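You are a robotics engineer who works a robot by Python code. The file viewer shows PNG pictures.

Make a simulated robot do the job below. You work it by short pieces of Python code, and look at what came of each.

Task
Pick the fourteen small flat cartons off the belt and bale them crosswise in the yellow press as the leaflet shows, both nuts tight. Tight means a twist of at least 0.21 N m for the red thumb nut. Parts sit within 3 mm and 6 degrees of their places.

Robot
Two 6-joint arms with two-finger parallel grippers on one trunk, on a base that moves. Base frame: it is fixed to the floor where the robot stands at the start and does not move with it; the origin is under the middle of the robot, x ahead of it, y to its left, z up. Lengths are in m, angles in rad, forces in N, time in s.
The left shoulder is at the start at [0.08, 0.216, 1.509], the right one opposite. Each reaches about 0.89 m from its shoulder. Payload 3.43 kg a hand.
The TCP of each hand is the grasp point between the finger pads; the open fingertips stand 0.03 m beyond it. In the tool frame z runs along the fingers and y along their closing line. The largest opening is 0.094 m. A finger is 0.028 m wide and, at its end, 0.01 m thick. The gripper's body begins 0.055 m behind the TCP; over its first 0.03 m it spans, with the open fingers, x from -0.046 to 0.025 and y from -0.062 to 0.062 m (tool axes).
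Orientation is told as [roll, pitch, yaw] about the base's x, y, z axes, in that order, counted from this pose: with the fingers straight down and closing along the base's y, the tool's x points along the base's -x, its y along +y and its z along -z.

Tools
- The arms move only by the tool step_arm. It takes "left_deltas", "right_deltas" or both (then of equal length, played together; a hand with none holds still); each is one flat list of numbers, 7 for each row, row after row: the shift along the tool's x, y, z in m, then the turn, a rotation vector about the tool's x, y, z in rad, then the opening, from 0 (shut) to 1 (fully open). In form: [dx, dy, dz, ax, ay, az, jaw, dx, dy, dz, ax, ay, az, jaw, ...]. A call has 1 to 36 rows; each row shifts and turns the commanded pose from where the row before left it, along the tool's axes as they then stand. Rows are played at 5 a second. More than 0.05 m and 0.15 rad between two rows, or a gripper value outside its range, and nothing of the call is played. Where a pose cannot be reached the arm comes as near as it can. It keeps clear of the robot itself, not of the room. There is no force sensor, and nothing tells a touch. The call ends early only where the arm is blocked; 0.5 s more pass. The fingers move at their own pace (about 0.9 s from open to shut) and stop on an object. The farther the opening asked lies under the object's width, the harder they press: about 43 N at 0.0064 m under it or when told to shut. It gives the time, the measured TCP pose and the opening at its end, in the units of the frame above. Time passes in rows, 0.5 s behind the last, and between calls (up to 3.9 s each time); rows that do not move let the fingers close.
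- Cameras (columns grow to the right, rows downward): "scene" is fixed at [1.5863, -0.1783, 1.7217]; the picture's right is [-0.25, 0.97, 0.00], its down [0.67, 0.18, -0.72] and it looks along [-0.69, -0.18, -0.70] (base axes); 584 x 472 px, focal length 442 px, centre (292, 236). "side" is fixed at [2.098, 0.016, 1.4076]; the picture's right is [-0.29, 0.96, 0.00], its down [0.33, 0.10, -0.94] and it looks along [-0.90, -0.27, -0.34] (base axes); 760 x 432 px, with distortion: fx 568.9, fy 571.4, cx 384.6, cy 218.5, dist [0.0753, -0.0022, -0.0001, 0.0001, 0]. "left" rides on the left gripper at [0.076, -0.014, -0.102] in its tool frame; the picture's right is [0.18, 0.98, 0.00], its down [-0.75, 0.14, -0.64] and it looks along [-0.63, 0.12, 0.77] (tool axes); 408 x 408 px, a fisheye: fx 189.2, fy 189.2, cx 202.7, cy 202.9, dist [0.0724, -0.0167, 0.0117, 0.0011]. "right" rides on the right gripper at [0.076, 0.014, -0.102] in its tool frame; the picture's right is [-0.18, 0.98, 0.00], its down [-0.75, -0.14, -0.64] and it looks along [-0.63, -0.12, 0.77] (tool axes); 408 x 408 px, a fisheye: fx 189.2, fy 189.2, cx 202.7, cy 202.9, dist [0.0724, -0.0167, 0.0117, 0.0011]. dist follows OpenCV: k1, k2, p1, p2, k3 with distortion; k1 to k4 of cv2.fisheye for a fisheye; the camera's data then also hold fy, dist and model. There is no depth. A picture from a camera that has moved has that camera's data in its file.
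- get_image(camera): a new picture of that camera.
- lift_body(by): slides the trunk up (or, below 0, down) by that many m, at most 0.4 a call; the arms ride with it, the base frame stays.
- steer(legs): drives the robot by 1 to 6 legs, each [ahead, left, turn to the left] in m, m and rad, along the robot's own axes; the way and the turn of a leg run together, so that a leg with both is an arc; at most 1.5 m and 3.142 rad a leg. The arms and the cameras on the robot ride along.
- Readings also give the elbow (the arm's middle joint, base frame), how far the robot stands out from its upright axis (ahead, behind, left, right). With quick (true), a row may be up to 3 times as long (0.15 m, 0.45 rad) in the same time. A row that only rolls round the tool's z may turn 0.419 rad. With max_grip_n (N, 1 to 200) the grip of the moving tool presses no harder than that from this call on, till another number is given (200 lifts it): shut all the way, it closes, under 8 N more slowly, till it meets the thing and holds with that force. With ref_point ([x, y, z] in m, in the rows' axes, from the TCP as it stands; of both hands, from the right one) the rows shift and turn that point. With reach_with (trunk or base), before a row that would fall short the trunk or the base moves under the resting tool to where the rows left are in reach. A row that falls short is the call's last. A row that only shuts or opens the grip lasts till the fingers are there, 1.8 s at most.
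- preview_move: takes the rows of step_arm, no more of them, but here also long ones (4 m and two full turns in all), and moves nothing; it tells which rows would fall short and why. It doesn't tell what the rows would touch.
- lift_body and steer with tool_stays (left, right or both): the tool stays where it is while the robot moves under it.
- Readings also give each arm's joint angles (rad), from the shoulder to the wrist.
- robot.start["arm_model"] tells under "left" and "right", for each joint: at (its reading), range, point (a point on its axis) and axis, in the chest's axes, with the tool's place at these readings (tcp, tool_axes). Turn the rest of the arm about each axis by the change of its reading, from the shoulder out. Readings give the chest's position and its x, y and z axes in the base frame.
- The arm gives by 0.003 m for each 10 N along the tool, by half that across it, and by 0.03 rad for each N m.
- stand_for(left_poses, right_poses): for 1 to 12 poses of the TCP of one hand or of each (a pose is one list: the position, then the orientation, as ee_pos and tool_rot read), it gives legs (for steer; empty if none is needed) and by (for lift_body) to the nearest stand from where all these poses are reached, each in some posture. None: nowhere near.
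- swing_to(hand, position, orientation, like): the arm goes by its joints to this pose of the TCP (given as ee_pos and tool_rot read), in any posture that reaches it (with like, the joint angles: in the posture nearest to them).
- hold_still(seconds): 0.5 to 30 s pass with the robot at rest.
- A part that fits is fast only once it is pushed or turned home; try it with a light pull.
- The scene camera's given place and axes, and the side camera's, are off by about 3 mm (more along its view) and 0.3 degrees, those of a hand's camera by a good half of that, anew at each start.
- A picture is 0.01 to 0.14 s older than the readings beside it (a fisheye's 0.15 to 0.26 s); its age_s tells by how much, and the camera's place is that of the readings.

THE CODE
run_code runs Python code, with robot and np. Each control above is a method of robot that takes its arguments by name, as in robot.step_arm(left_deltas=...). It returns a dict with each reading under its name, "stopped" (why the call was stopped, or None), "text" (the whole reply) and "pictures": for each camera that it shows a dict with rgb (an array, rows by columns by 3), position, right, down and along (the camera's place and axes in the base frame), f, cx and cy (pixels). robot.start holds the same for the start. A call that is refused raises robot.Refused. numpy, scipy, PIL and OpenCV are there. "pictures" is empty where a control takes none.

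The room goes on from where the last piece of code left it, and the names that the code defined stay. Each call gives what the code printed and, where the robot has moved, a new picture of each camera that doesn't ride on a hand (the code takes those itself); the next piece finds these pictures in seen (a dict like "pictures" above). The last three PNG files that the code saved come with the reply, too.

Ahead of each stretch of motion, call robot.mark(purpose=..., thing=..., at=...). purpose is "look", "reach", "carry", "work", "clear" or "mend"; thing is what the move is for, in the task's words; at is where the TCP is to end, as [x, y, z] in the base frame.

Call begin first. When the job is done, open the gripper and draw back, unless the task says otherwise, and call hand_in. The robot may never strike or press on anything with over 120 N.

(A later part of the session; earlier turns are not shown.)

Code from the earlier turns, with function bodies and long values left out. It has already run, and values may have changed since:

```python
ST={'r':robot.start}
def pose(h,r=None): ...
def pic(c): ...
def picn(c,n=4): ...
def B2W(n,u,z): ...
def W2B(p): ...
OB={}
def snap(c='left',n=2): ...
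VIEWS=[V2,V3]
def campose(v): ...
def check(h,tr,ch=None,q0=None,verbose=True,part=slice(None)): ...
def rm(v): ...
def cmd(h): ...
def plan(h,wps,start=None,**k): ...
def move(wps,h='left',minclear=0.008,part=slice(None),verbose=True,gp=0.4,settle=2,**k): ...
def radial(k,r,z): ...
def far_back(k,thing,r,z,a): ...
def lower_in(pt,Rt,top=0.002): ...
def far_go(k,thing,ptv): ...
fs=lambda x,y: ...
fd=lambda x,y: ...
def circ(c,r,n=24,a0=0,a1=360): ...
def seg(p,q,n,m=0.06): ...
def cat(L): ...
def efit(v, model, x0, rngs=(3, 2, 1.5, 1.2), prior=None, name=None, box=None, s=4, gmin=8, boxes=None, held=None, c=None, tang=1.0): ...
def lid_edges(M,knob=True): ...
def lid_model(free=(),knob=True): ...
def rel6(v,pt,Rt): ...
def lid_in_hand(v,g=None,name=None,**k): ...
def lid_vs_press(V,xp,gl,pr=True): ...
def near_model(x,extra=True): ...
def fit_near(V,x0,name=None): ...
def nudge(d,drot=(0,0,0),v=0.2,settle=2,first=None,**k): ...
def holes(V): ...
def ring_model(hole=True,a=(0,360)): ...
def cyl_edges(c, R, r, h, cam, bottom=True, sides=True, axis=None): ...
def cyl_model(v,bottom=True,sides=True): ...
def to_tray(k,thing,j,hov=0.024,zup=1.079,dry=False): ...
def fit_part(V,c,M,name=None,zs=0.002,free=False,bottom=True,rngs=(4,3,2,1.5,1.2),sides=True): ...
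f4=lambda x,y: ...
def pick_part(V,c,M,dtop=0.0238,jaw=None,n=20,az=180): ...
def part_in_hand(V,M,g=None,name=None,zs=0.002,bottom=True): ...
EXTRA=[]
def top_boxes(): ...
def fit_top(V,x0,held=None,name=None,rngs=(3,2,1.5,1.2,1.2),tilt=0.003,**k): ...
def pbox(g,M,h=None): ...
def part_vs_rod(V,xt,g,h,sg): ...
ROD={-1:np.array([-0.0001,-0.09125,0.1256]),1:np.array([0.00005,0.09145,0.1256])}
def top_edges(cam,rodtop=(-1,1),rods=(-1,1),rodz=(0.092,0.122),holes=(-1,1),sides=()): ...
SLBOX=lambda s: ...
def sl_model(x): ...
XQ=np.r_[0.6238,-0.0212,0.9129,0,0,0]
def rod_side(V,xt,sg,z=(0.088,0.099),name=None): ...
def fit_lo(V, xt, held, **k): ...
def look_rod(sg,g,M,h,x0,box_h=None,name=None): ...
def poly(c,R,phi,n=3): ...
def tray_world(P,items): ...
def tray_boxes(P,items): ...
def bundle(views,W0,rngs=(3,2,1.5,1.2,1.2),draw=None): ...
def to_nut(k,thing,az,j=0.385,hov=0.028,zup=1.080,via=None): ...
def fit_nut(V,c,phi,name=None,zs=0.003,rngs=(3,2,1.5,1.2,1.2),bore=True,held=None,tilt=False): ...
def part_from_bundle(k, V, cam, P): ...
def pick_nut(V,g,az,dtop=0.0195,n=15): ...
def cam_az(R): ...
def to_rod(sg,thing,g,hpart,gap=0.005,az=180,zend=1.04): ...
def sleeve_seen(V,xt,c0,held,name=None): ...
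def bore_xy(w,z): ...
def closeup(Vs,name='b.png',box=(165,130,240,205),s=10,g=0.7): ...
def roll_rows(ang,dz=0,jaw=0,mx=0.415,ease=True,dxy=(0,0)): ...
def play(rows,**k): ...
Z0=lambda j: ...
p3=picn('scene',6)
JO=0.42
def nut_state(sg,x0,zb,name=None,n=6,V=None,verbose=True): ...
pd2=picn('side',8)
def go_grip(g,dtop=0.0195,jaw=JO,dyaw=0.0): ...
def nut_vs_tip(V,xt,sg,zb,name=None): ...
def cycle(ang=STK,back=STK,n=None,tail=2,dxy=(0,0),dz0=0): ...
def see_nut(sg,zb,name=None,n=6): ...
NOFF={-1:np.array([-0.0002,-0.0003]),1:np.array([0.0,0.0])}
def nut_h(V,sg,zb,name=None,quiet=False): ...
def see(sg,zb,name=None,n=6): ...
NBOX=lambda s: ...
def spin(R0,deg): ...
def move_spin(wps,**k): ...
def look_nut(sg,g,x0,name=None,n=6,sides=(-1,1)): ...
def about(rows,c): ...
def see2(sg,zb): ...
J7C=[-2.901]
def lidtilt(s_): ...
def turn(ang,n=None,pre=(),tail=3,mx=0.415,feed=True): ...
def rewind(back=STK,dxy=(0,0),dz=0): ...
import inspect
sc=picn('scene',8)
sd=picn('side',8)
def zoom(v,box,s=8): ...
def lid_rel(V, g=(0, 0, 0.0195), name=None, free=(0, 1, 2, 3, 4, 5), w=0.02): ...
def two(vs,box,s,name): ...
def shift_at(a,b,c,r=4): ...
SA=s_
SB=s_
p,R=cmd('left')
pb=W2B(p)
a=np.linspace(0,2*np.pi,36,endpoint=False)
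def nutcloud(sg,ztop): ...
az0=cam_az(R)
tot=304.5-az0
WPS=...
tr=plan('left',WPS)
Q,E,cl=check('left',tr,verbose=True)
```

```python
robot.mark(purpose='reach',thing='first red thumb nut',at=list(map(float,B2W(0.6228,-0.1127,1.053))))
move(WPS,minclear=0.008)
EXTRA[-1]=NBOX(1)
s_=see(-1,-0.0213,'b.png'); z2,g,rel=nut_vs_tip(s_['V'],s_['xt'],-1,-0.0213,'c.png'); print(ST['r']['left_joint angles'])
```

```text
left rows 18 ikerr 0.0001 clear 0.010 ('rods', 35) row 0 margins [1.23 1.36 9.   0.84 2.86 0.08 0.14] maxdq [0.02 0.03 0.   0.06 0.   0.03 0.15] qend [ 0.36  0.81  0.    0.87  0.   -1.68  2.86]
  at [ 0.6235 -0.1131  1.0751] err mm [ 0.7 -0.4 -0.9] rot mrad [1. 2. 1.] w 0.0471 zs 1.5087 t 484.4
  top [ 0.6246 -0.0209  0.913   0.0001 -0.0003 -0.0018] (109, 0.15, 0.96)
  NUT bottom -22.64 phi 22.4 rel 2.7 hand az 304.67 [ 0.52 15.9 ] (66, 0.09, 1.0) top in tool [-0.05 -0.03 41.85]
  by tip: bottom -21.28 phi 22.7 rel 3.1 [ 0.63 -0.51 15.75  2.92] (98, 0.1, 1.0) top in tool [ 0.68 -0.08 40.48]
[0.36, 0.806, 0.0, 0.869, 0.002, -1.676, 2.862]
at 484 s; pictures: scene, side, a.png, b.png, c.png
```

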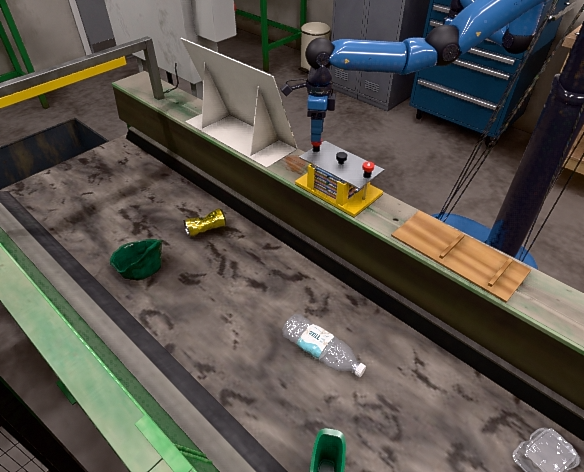

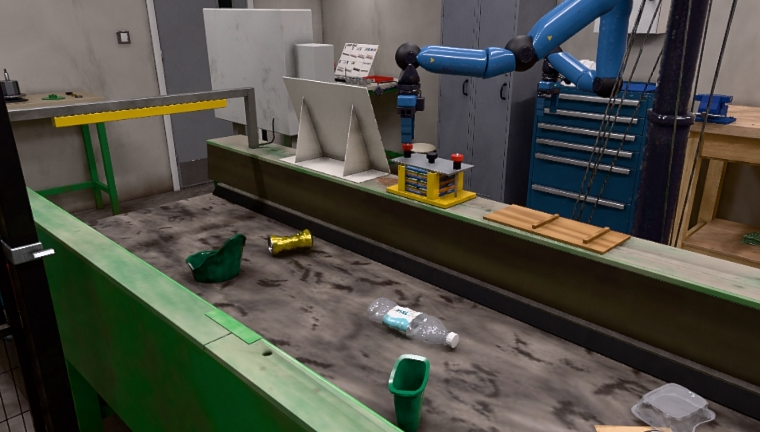

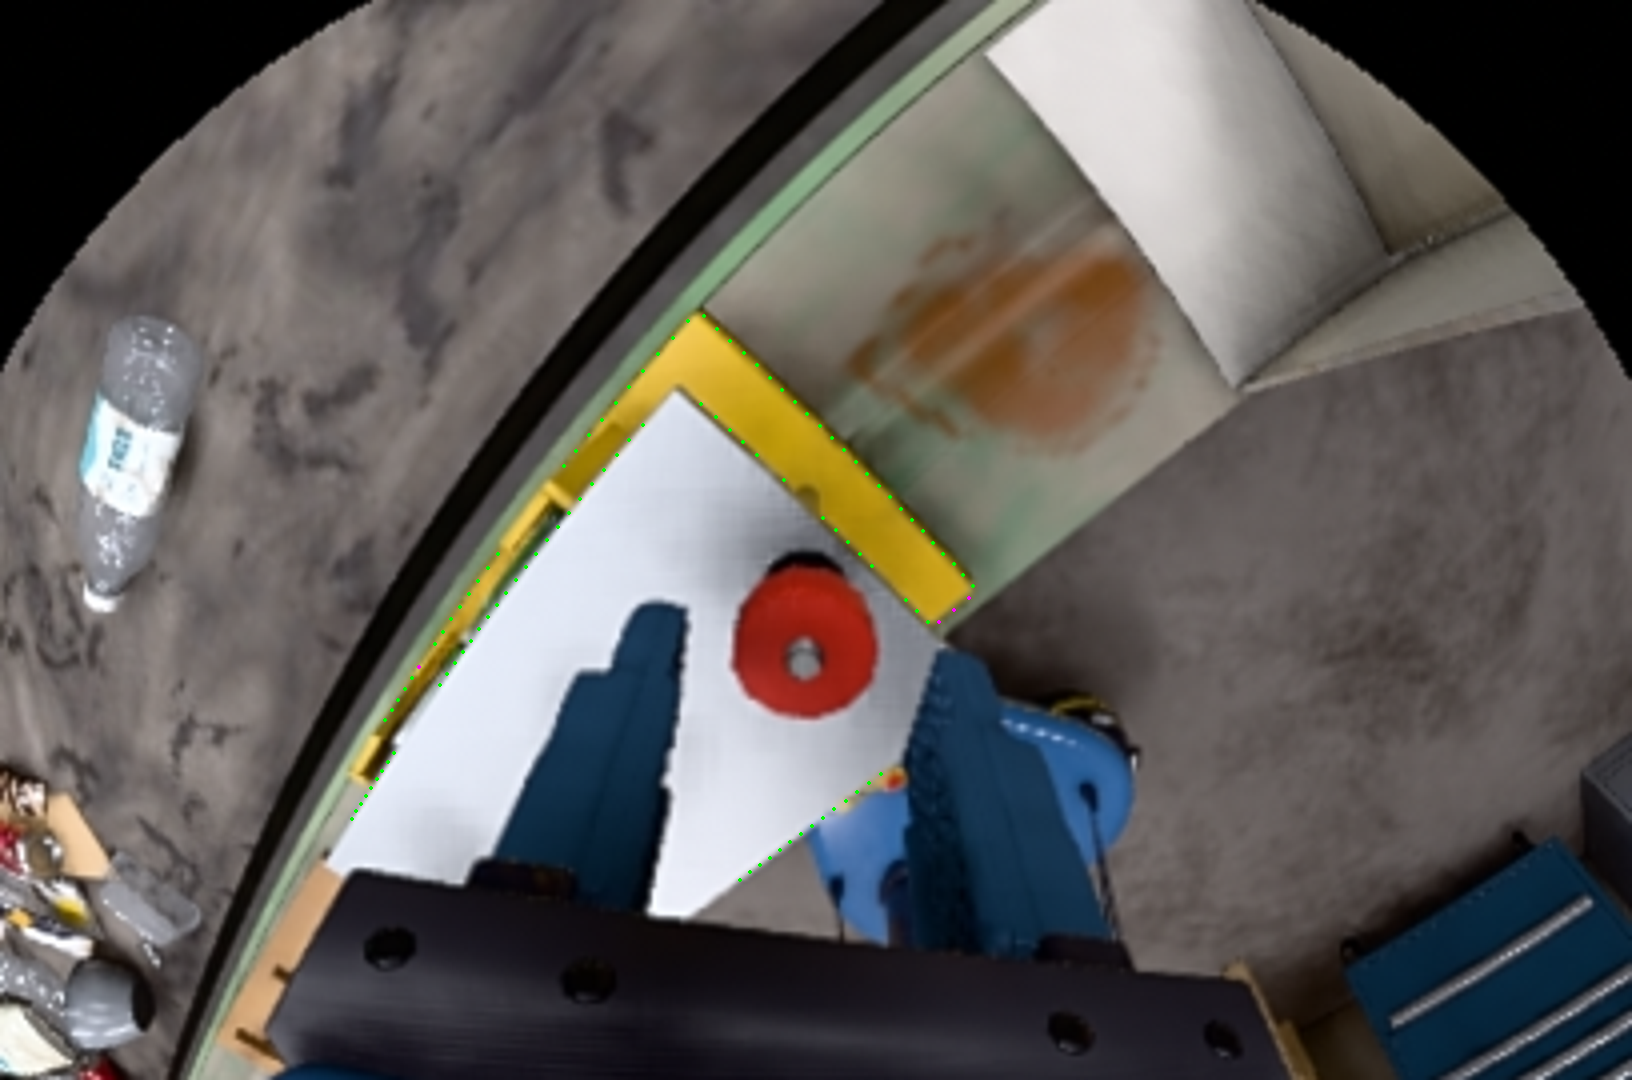

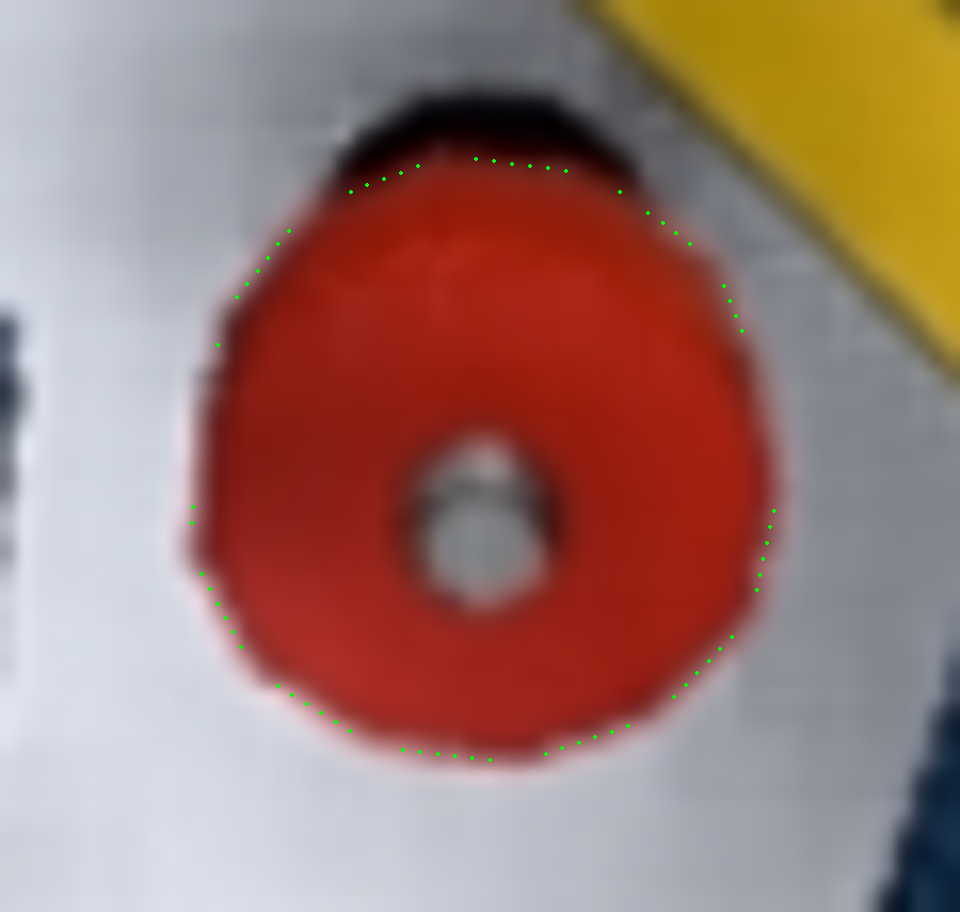

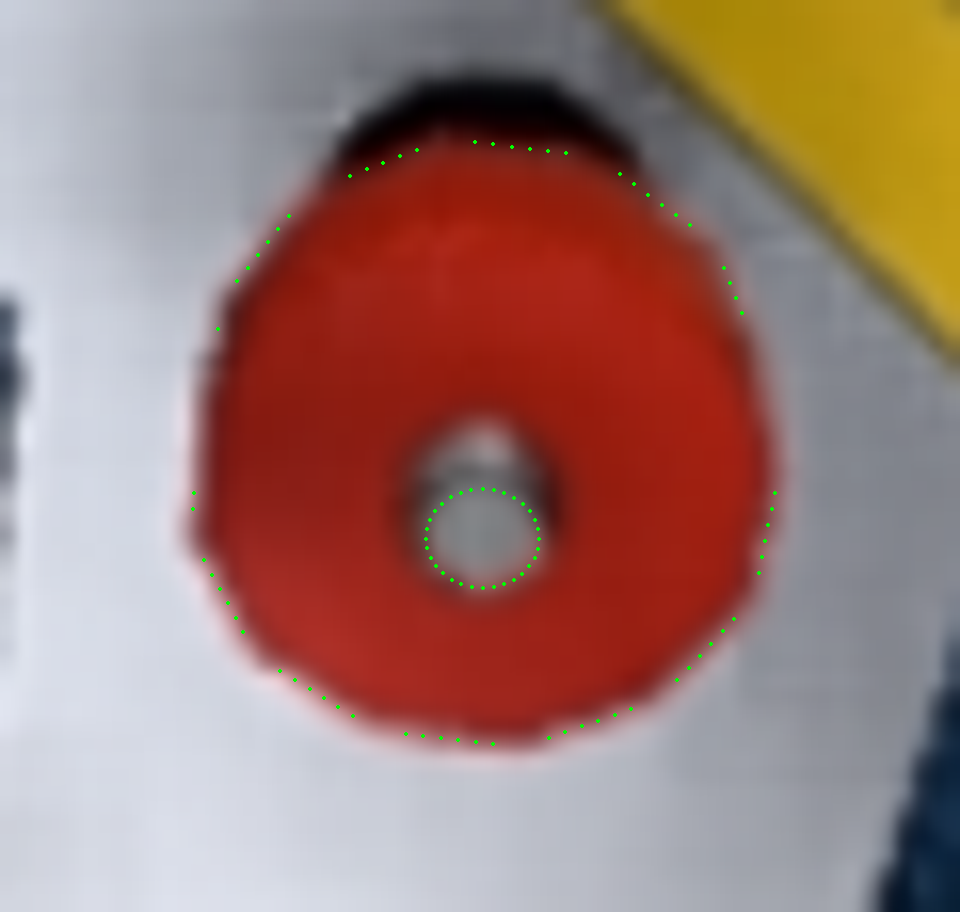

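```python
gg=(g+s_['g'])/2; gg[2]=0.0409
rows=[[gg[0]*k,gg[1]*k,(gg[2]-0.0195)*k,0,0,0,0.46] for k in(0.3,0.45,0.25)]+[Z0(JO),Z0(0)]
play(rows,max_grip_n=15)
J7C[0]=ST['r']['left_joint angles'][6]
robot.mark(purpose='work',thing='first red thumb nut',at=list(map(float,pose('left')[0])))
turn(np.radians(215))
s_=see(-1,-0.022,'b.png'); z2,g,rel=nut_vs_tip(s_['V'],s_['xt'],-1,-0.022,'c.png'); print(ST['r']['left_joint angles'])
```

```text
J7 2.862 w 0.0305 tcp [ 0.6233 -0.1126  1.0526] t 486.8
  J7 -0.885 w 0.0314 tcp [ 0.6218 -0.1127  1.0519] t 489.7
  wrist gives 0.005 rad -> 0.18 N m
  top [ 0.6222 -0.0201  0.9146 -0.0003 -0.     -0.0012] (59, 0.06, 1.0)
  NUT bottom -20.23 phi 0.4 rel -14.4 hand az 89.84 [-0.68 15.71] (51, 0.11, 1.0) top in tool [ 0.96 -0.53 16.49]
  by tip: bottom -21.01 phi 29.5 rel 14.7 [ 0.54 -0.7  15.78  2.93] (81, 0.08, 1.0) top in tool [ 0.46 -0.45 17.27]
[0.358, 0.81, 0.0, 0.791, 0.002, -1.599, -0.885]
at 490 s; pictures: scene, side, a.png, b.png, c.png
```

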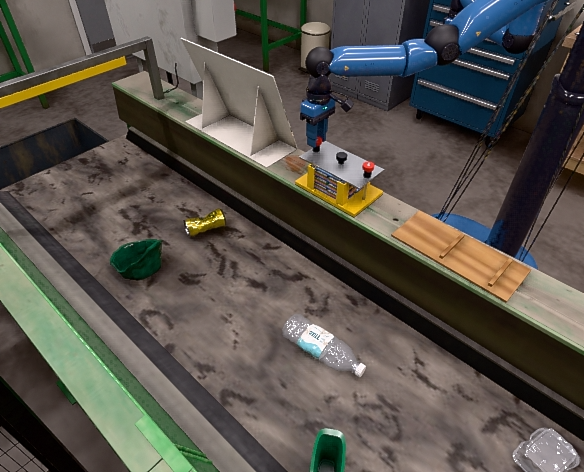

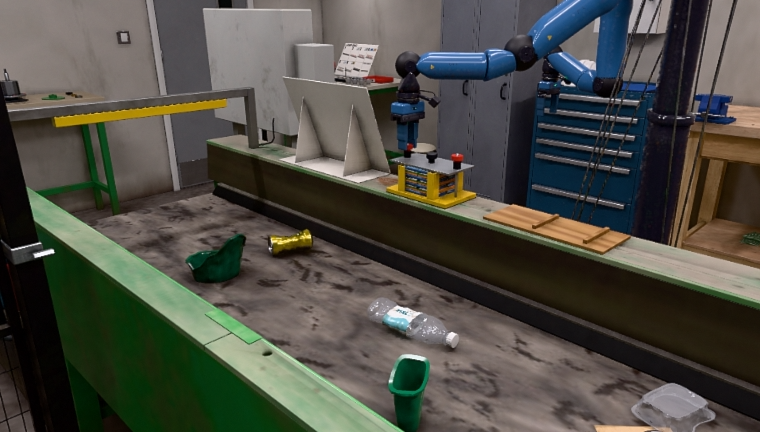

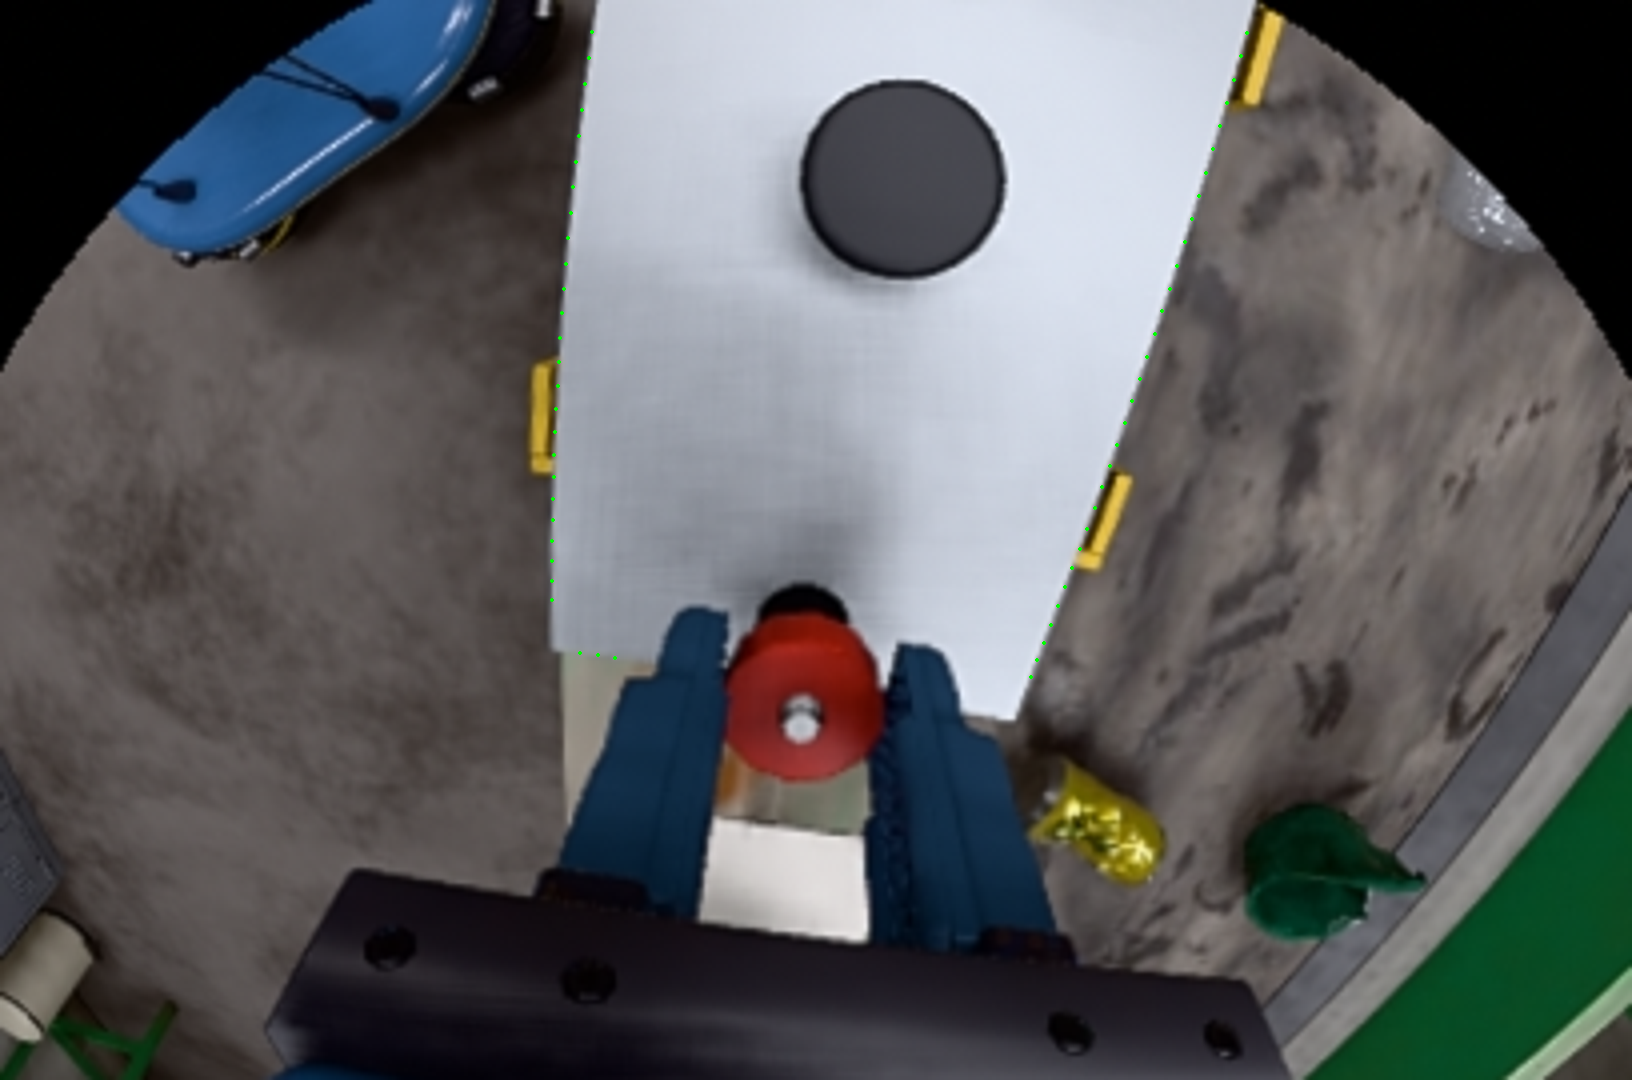

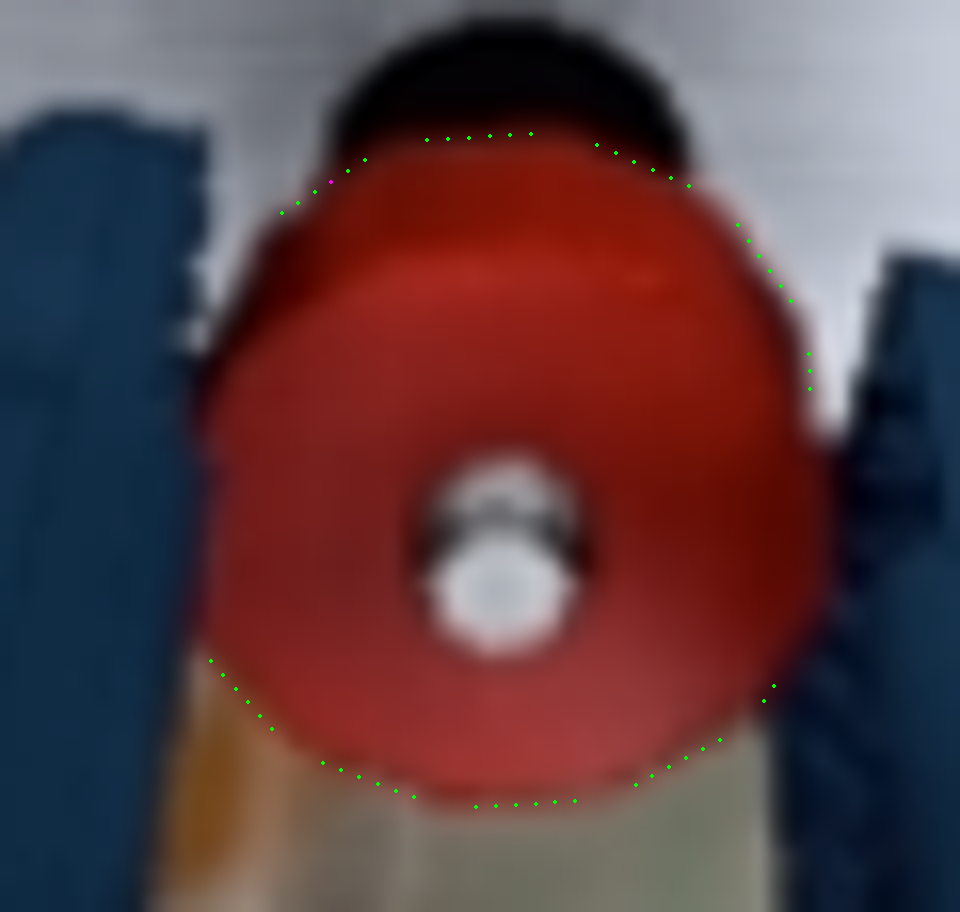

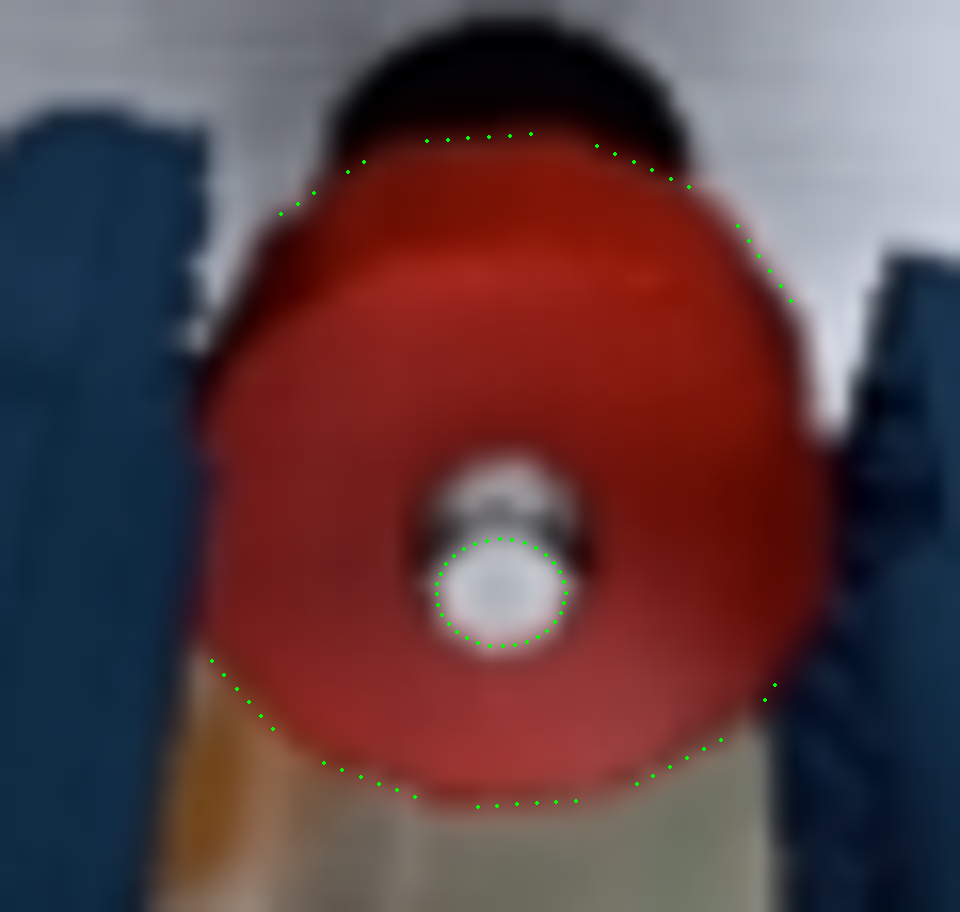

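```python
SC1=s_
sc2=picn('scene',10); sd2=picn('side',10)
two([pd2,sd,sd2],(383,138,483,182),12,'a.png'); two([sc,sc2],(290,130,390,200),10,'b.png')
for ref,nm0 in((pd2,'vs loose'),(sd,'vs nut2 snug')):
    for nm,(u,v_) in dict(cornerL=(391,160),edgeL=(398,162),edgeL2=(398,157),cornerN=(448,174),cornerR=(472,165),knob=(431,156),post=(401,168),sleeve1=(407,157),sleeve2=(457,168)).items(): print(nm0,'side',nm,shift_at(ref,sd2,(u,v_),3))
for nm,(u,v_) in dict(cornerL=(301,157),cornerN=(359,188),cornerR=(381,170),knob=(341,156),base=(297,181),base2=(381,192)).items(): print('scene',nm,shift_at(p3,sc2,(u,v_)))
closeup([SA['V'],SB['V'],SC1['V']],'c.png',box=(170,135,235,205),s=8)
```

```text
vs loose side cornerL [ 0.05 -0.07]
vs loose side edgeL [0.49 0.05]
vs loose side edgeL2 [-0.28  0.04]
vs loose side cornerN [0.12 0.17]
vs loose side cornerR [0.28 0.1 ]
vs loose side knob [0.23 0.  ]
vs loose side post [ 0.07 -0.03]
vs loose side sleeve1 [ 0.11 -0.09]
vs loose side sleeve2 [0.35 0.24]
vs nut2 snug side cornerL [-0.01  0.05]
vs nut2 snug side edgeL [-0.04  0.04]
vs nut2 snug side edgeL2 [0.04 0.01]
vs nut2 snug side cornerN [ 0.04 -0.08]
vs nut2 snug side cornerR [0.09 0.  ]
vs nut2 snug side knob [-0.    0.09]
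vs nut2 snug side post [-0.02  0.01]
vs nut2 snug side sleeve1 [-0.04 -0.15]
vs nut2 snug side sleeve2 [ 0.06 -0.05]
scene cornerL [ 0.28 -0.02]
scene cornerN [0.39 0.18]
scene cornerR [ 0.44 -0.01]
scene knob [0.34 0.03]
scene base [ 0.   -0.01]
scene base2 [-0.   -0.01]
at 490 s; pictures: a.png, b.png, c.png
```

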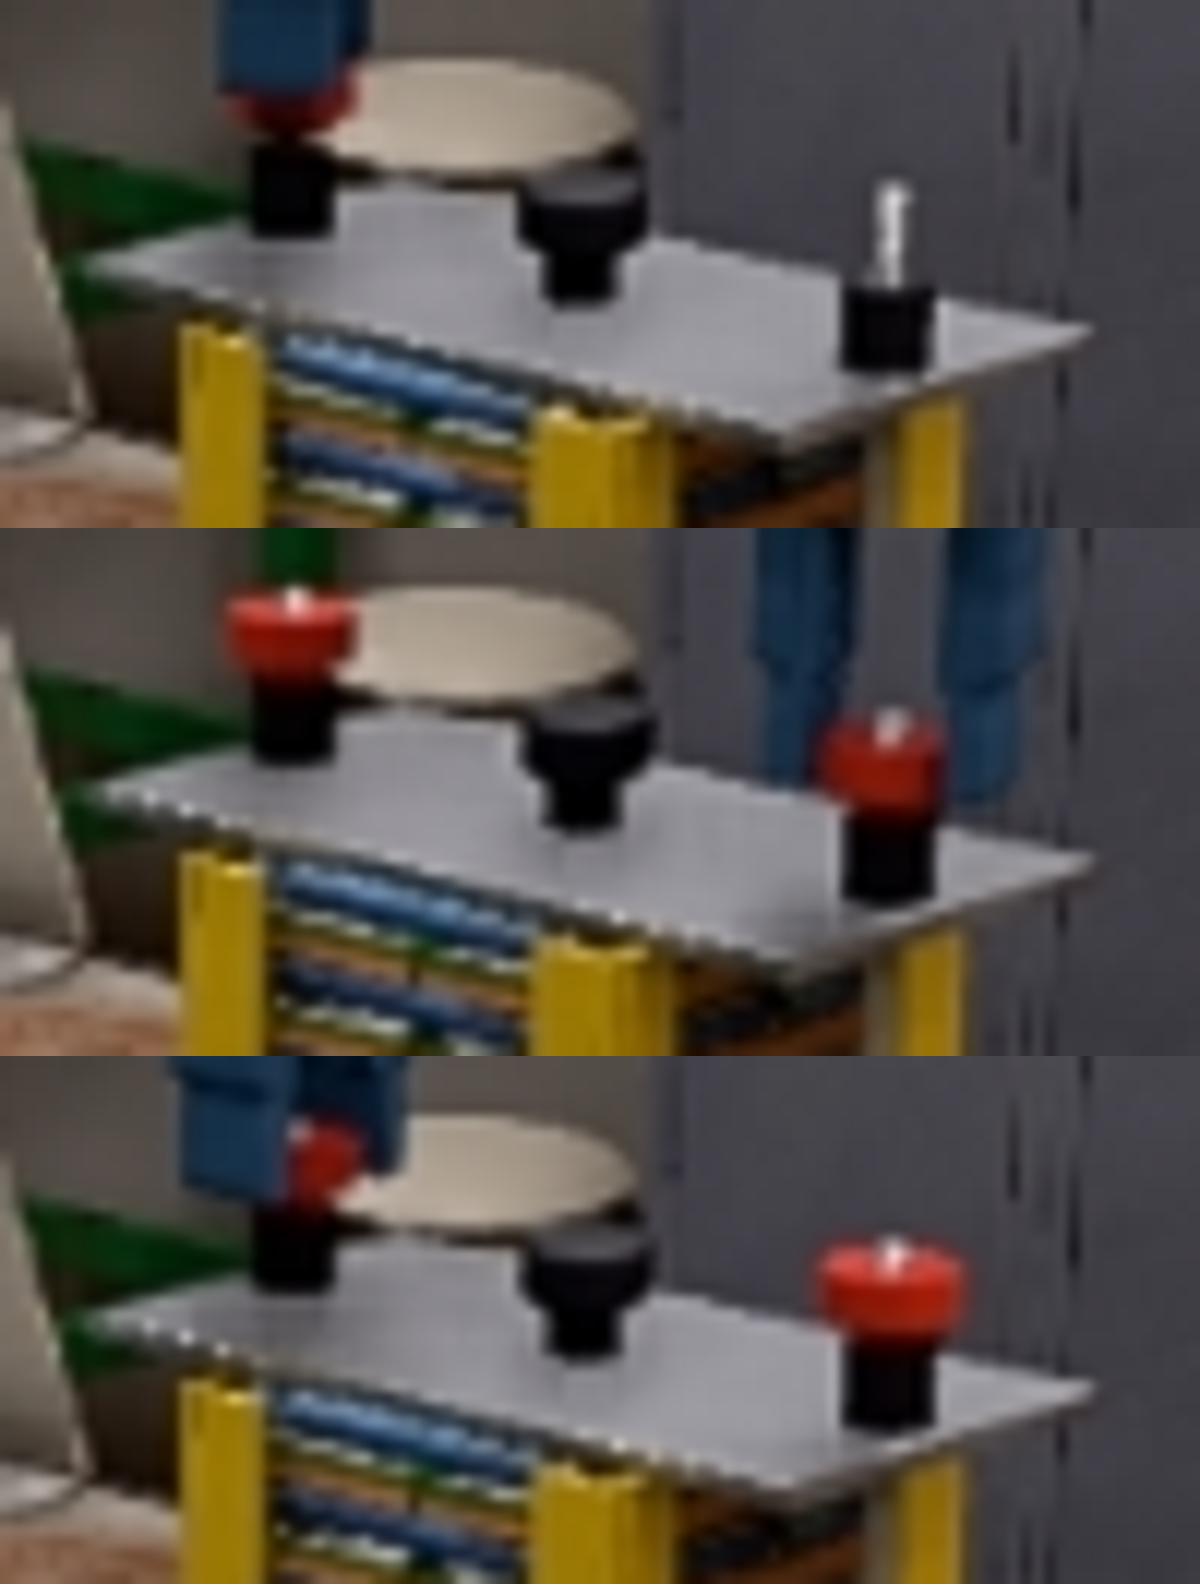

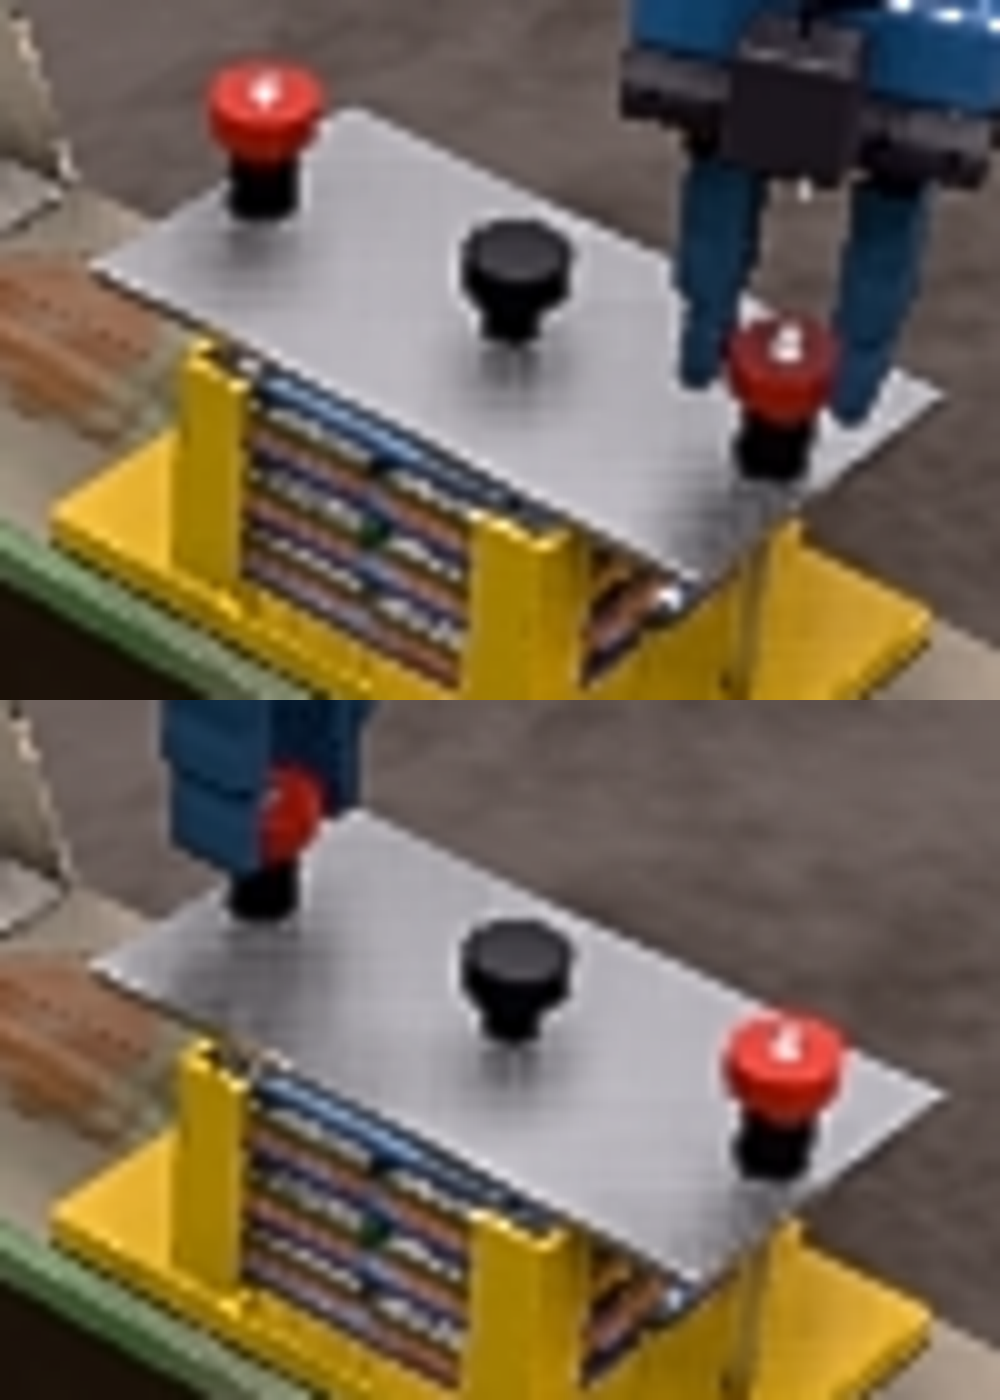

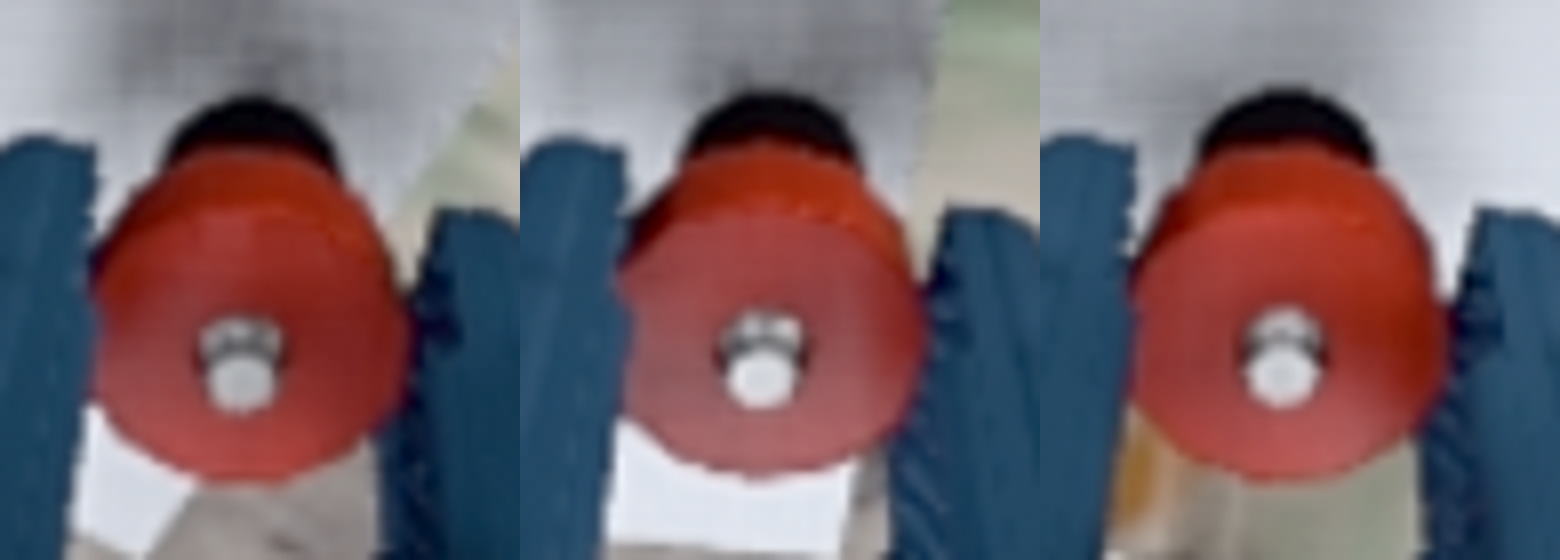

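```python
robot.mark(purpose='work',thing='first red thumb nut',at=list(map(float,pose('left')[0])))
turn(np.radians(32),n=22,pre=[Z0(0)],mx=0.16,feed=False)
s_=see(-1,-0.0205,'b.png'); z2,g,rel=nut_vs_tip(s_['V'],s_['xt'],-1,-0.0215,'c.png'); print(ST['r']['left_joint angles']); SD1=s_
```

```text
J7 -1.438 w 0.0299 tcp [ 0.6233 -0.112   1.0527] t 491.6
  wrist gives 0.011 rad -> 0.37 N m
  top [ 0.6238 -0.0214  0.9135 -0.0007 -0.0003 -0.0019] (64, 0.13, 1.0)
  NUT bottom -21.39 phi 29.9 rel -13.4 hand az 58.33 [-1.21 15.9 ] (46, 0.1, 0.98) top in tool [-0.45 -0.48 17.85]
  by tip: bottom -21.29 phi 26.5 rel 13.2 [ 1.   -0.76 15.77  2.87] (79, 0.08, 1.0) top in tool [-0.38 -0.42 17.75]
[0.36, 0.812, 0.0, 0.787, 0.002, -1.599, -1.438]
at 492 s; pictures: scene, side, a.png, b.png, c.png
```

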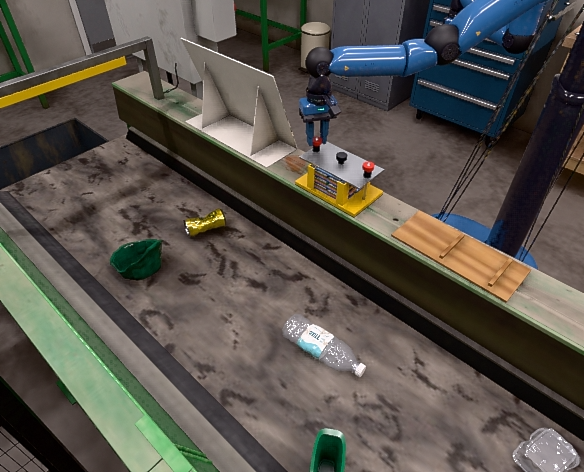

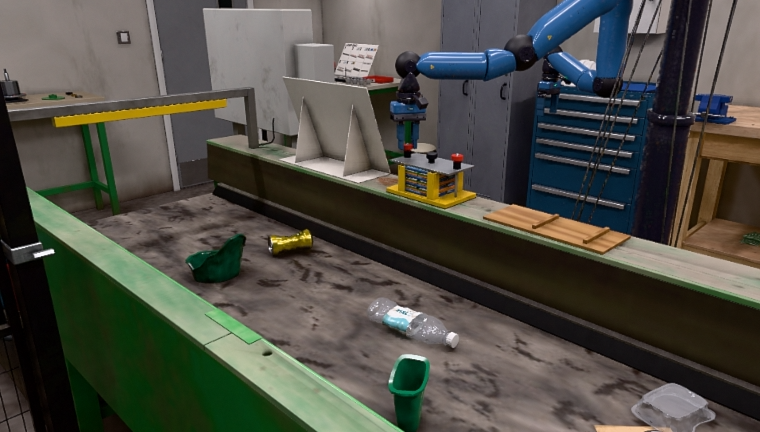

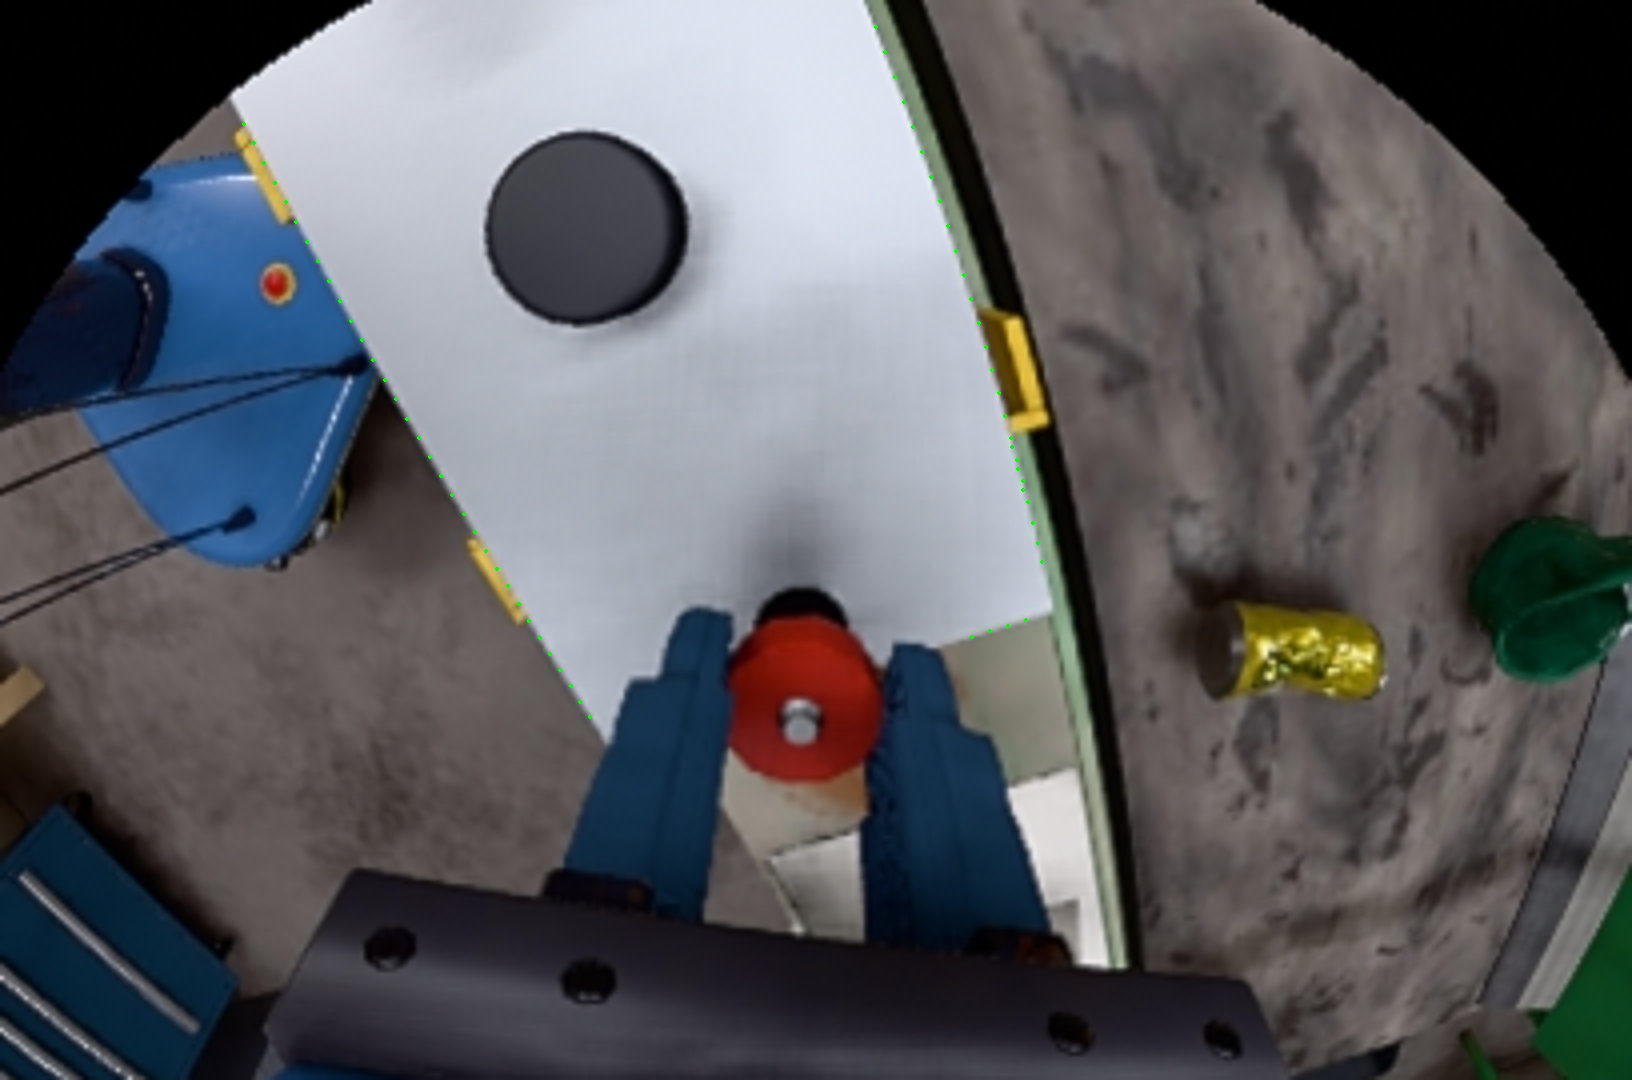

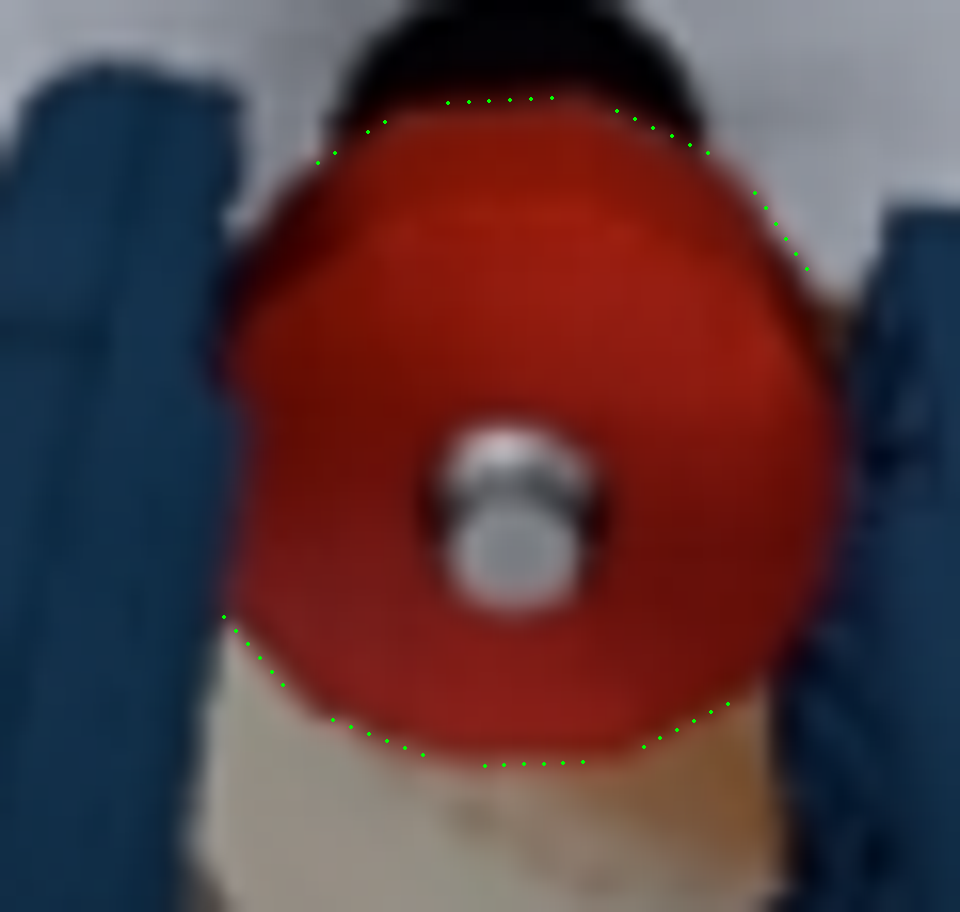

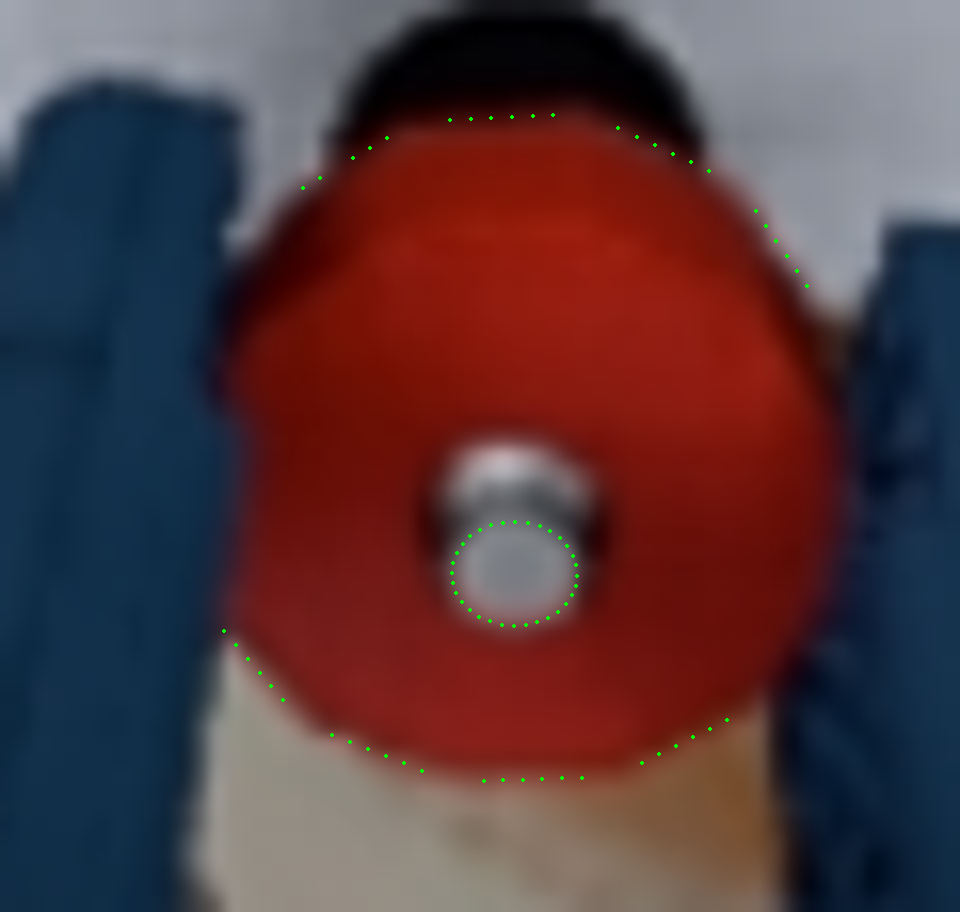

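```python
VA1=snap(n=12)
robot.mark(purpose='clear',thing='first red thumb nut',at=list(map(float,pose('left')[0])))
play([Z0(0.5),Z0(0.5)])
pic('left'); VB1=snap(n=12)
print(VA1['r']['left_joint angles'],VB1['r']['left_joint angles'],J7C)
s_=nut_h(VB1,-1,-0.0212,'b.png'); nut_vs_tip(VB1,s_['xt'],-1,-0.0215,'c.png')
print('spring-back by camera, rad',np.radians(SD1['az']-s_['az']))
```

```text
J7 -1.447 w 0.047 tcp [ 0.6235 -0.1125  1.053 ] t 492.6
[0.36, 0.812, 0.0, 0.787, 0.002, -1.599, -1.438] [0.36, 0.813, 0.0, 0.785, 0.002, -1.599, -1.447] [np.float64(-1.4489632524259934)]
  top [ 0.6235 -0.0198  0.9153 -0.0002 -0.0003 -0.002 ] (62, 0.11, 1.0)
  NUT bottom -21.26 phi 23.3 rel 10.6 hand az 57.70 [-1.3  15.87] (66, 0.09, 0.98) top in tool [ 0.05 -0.98 17.36]
  by tip: bottom -21.40 phi 26.3 rel 13.6 [ 0.97 -0.94 15.76  2.9 ] (98, 0.1, 0.99) top in tool [-0.03 -0.93 17.51]
spring-back by camera, rad 0.010847605626692975
at 493 s; pictures: scene, side, a.png, b.png, c.png
```

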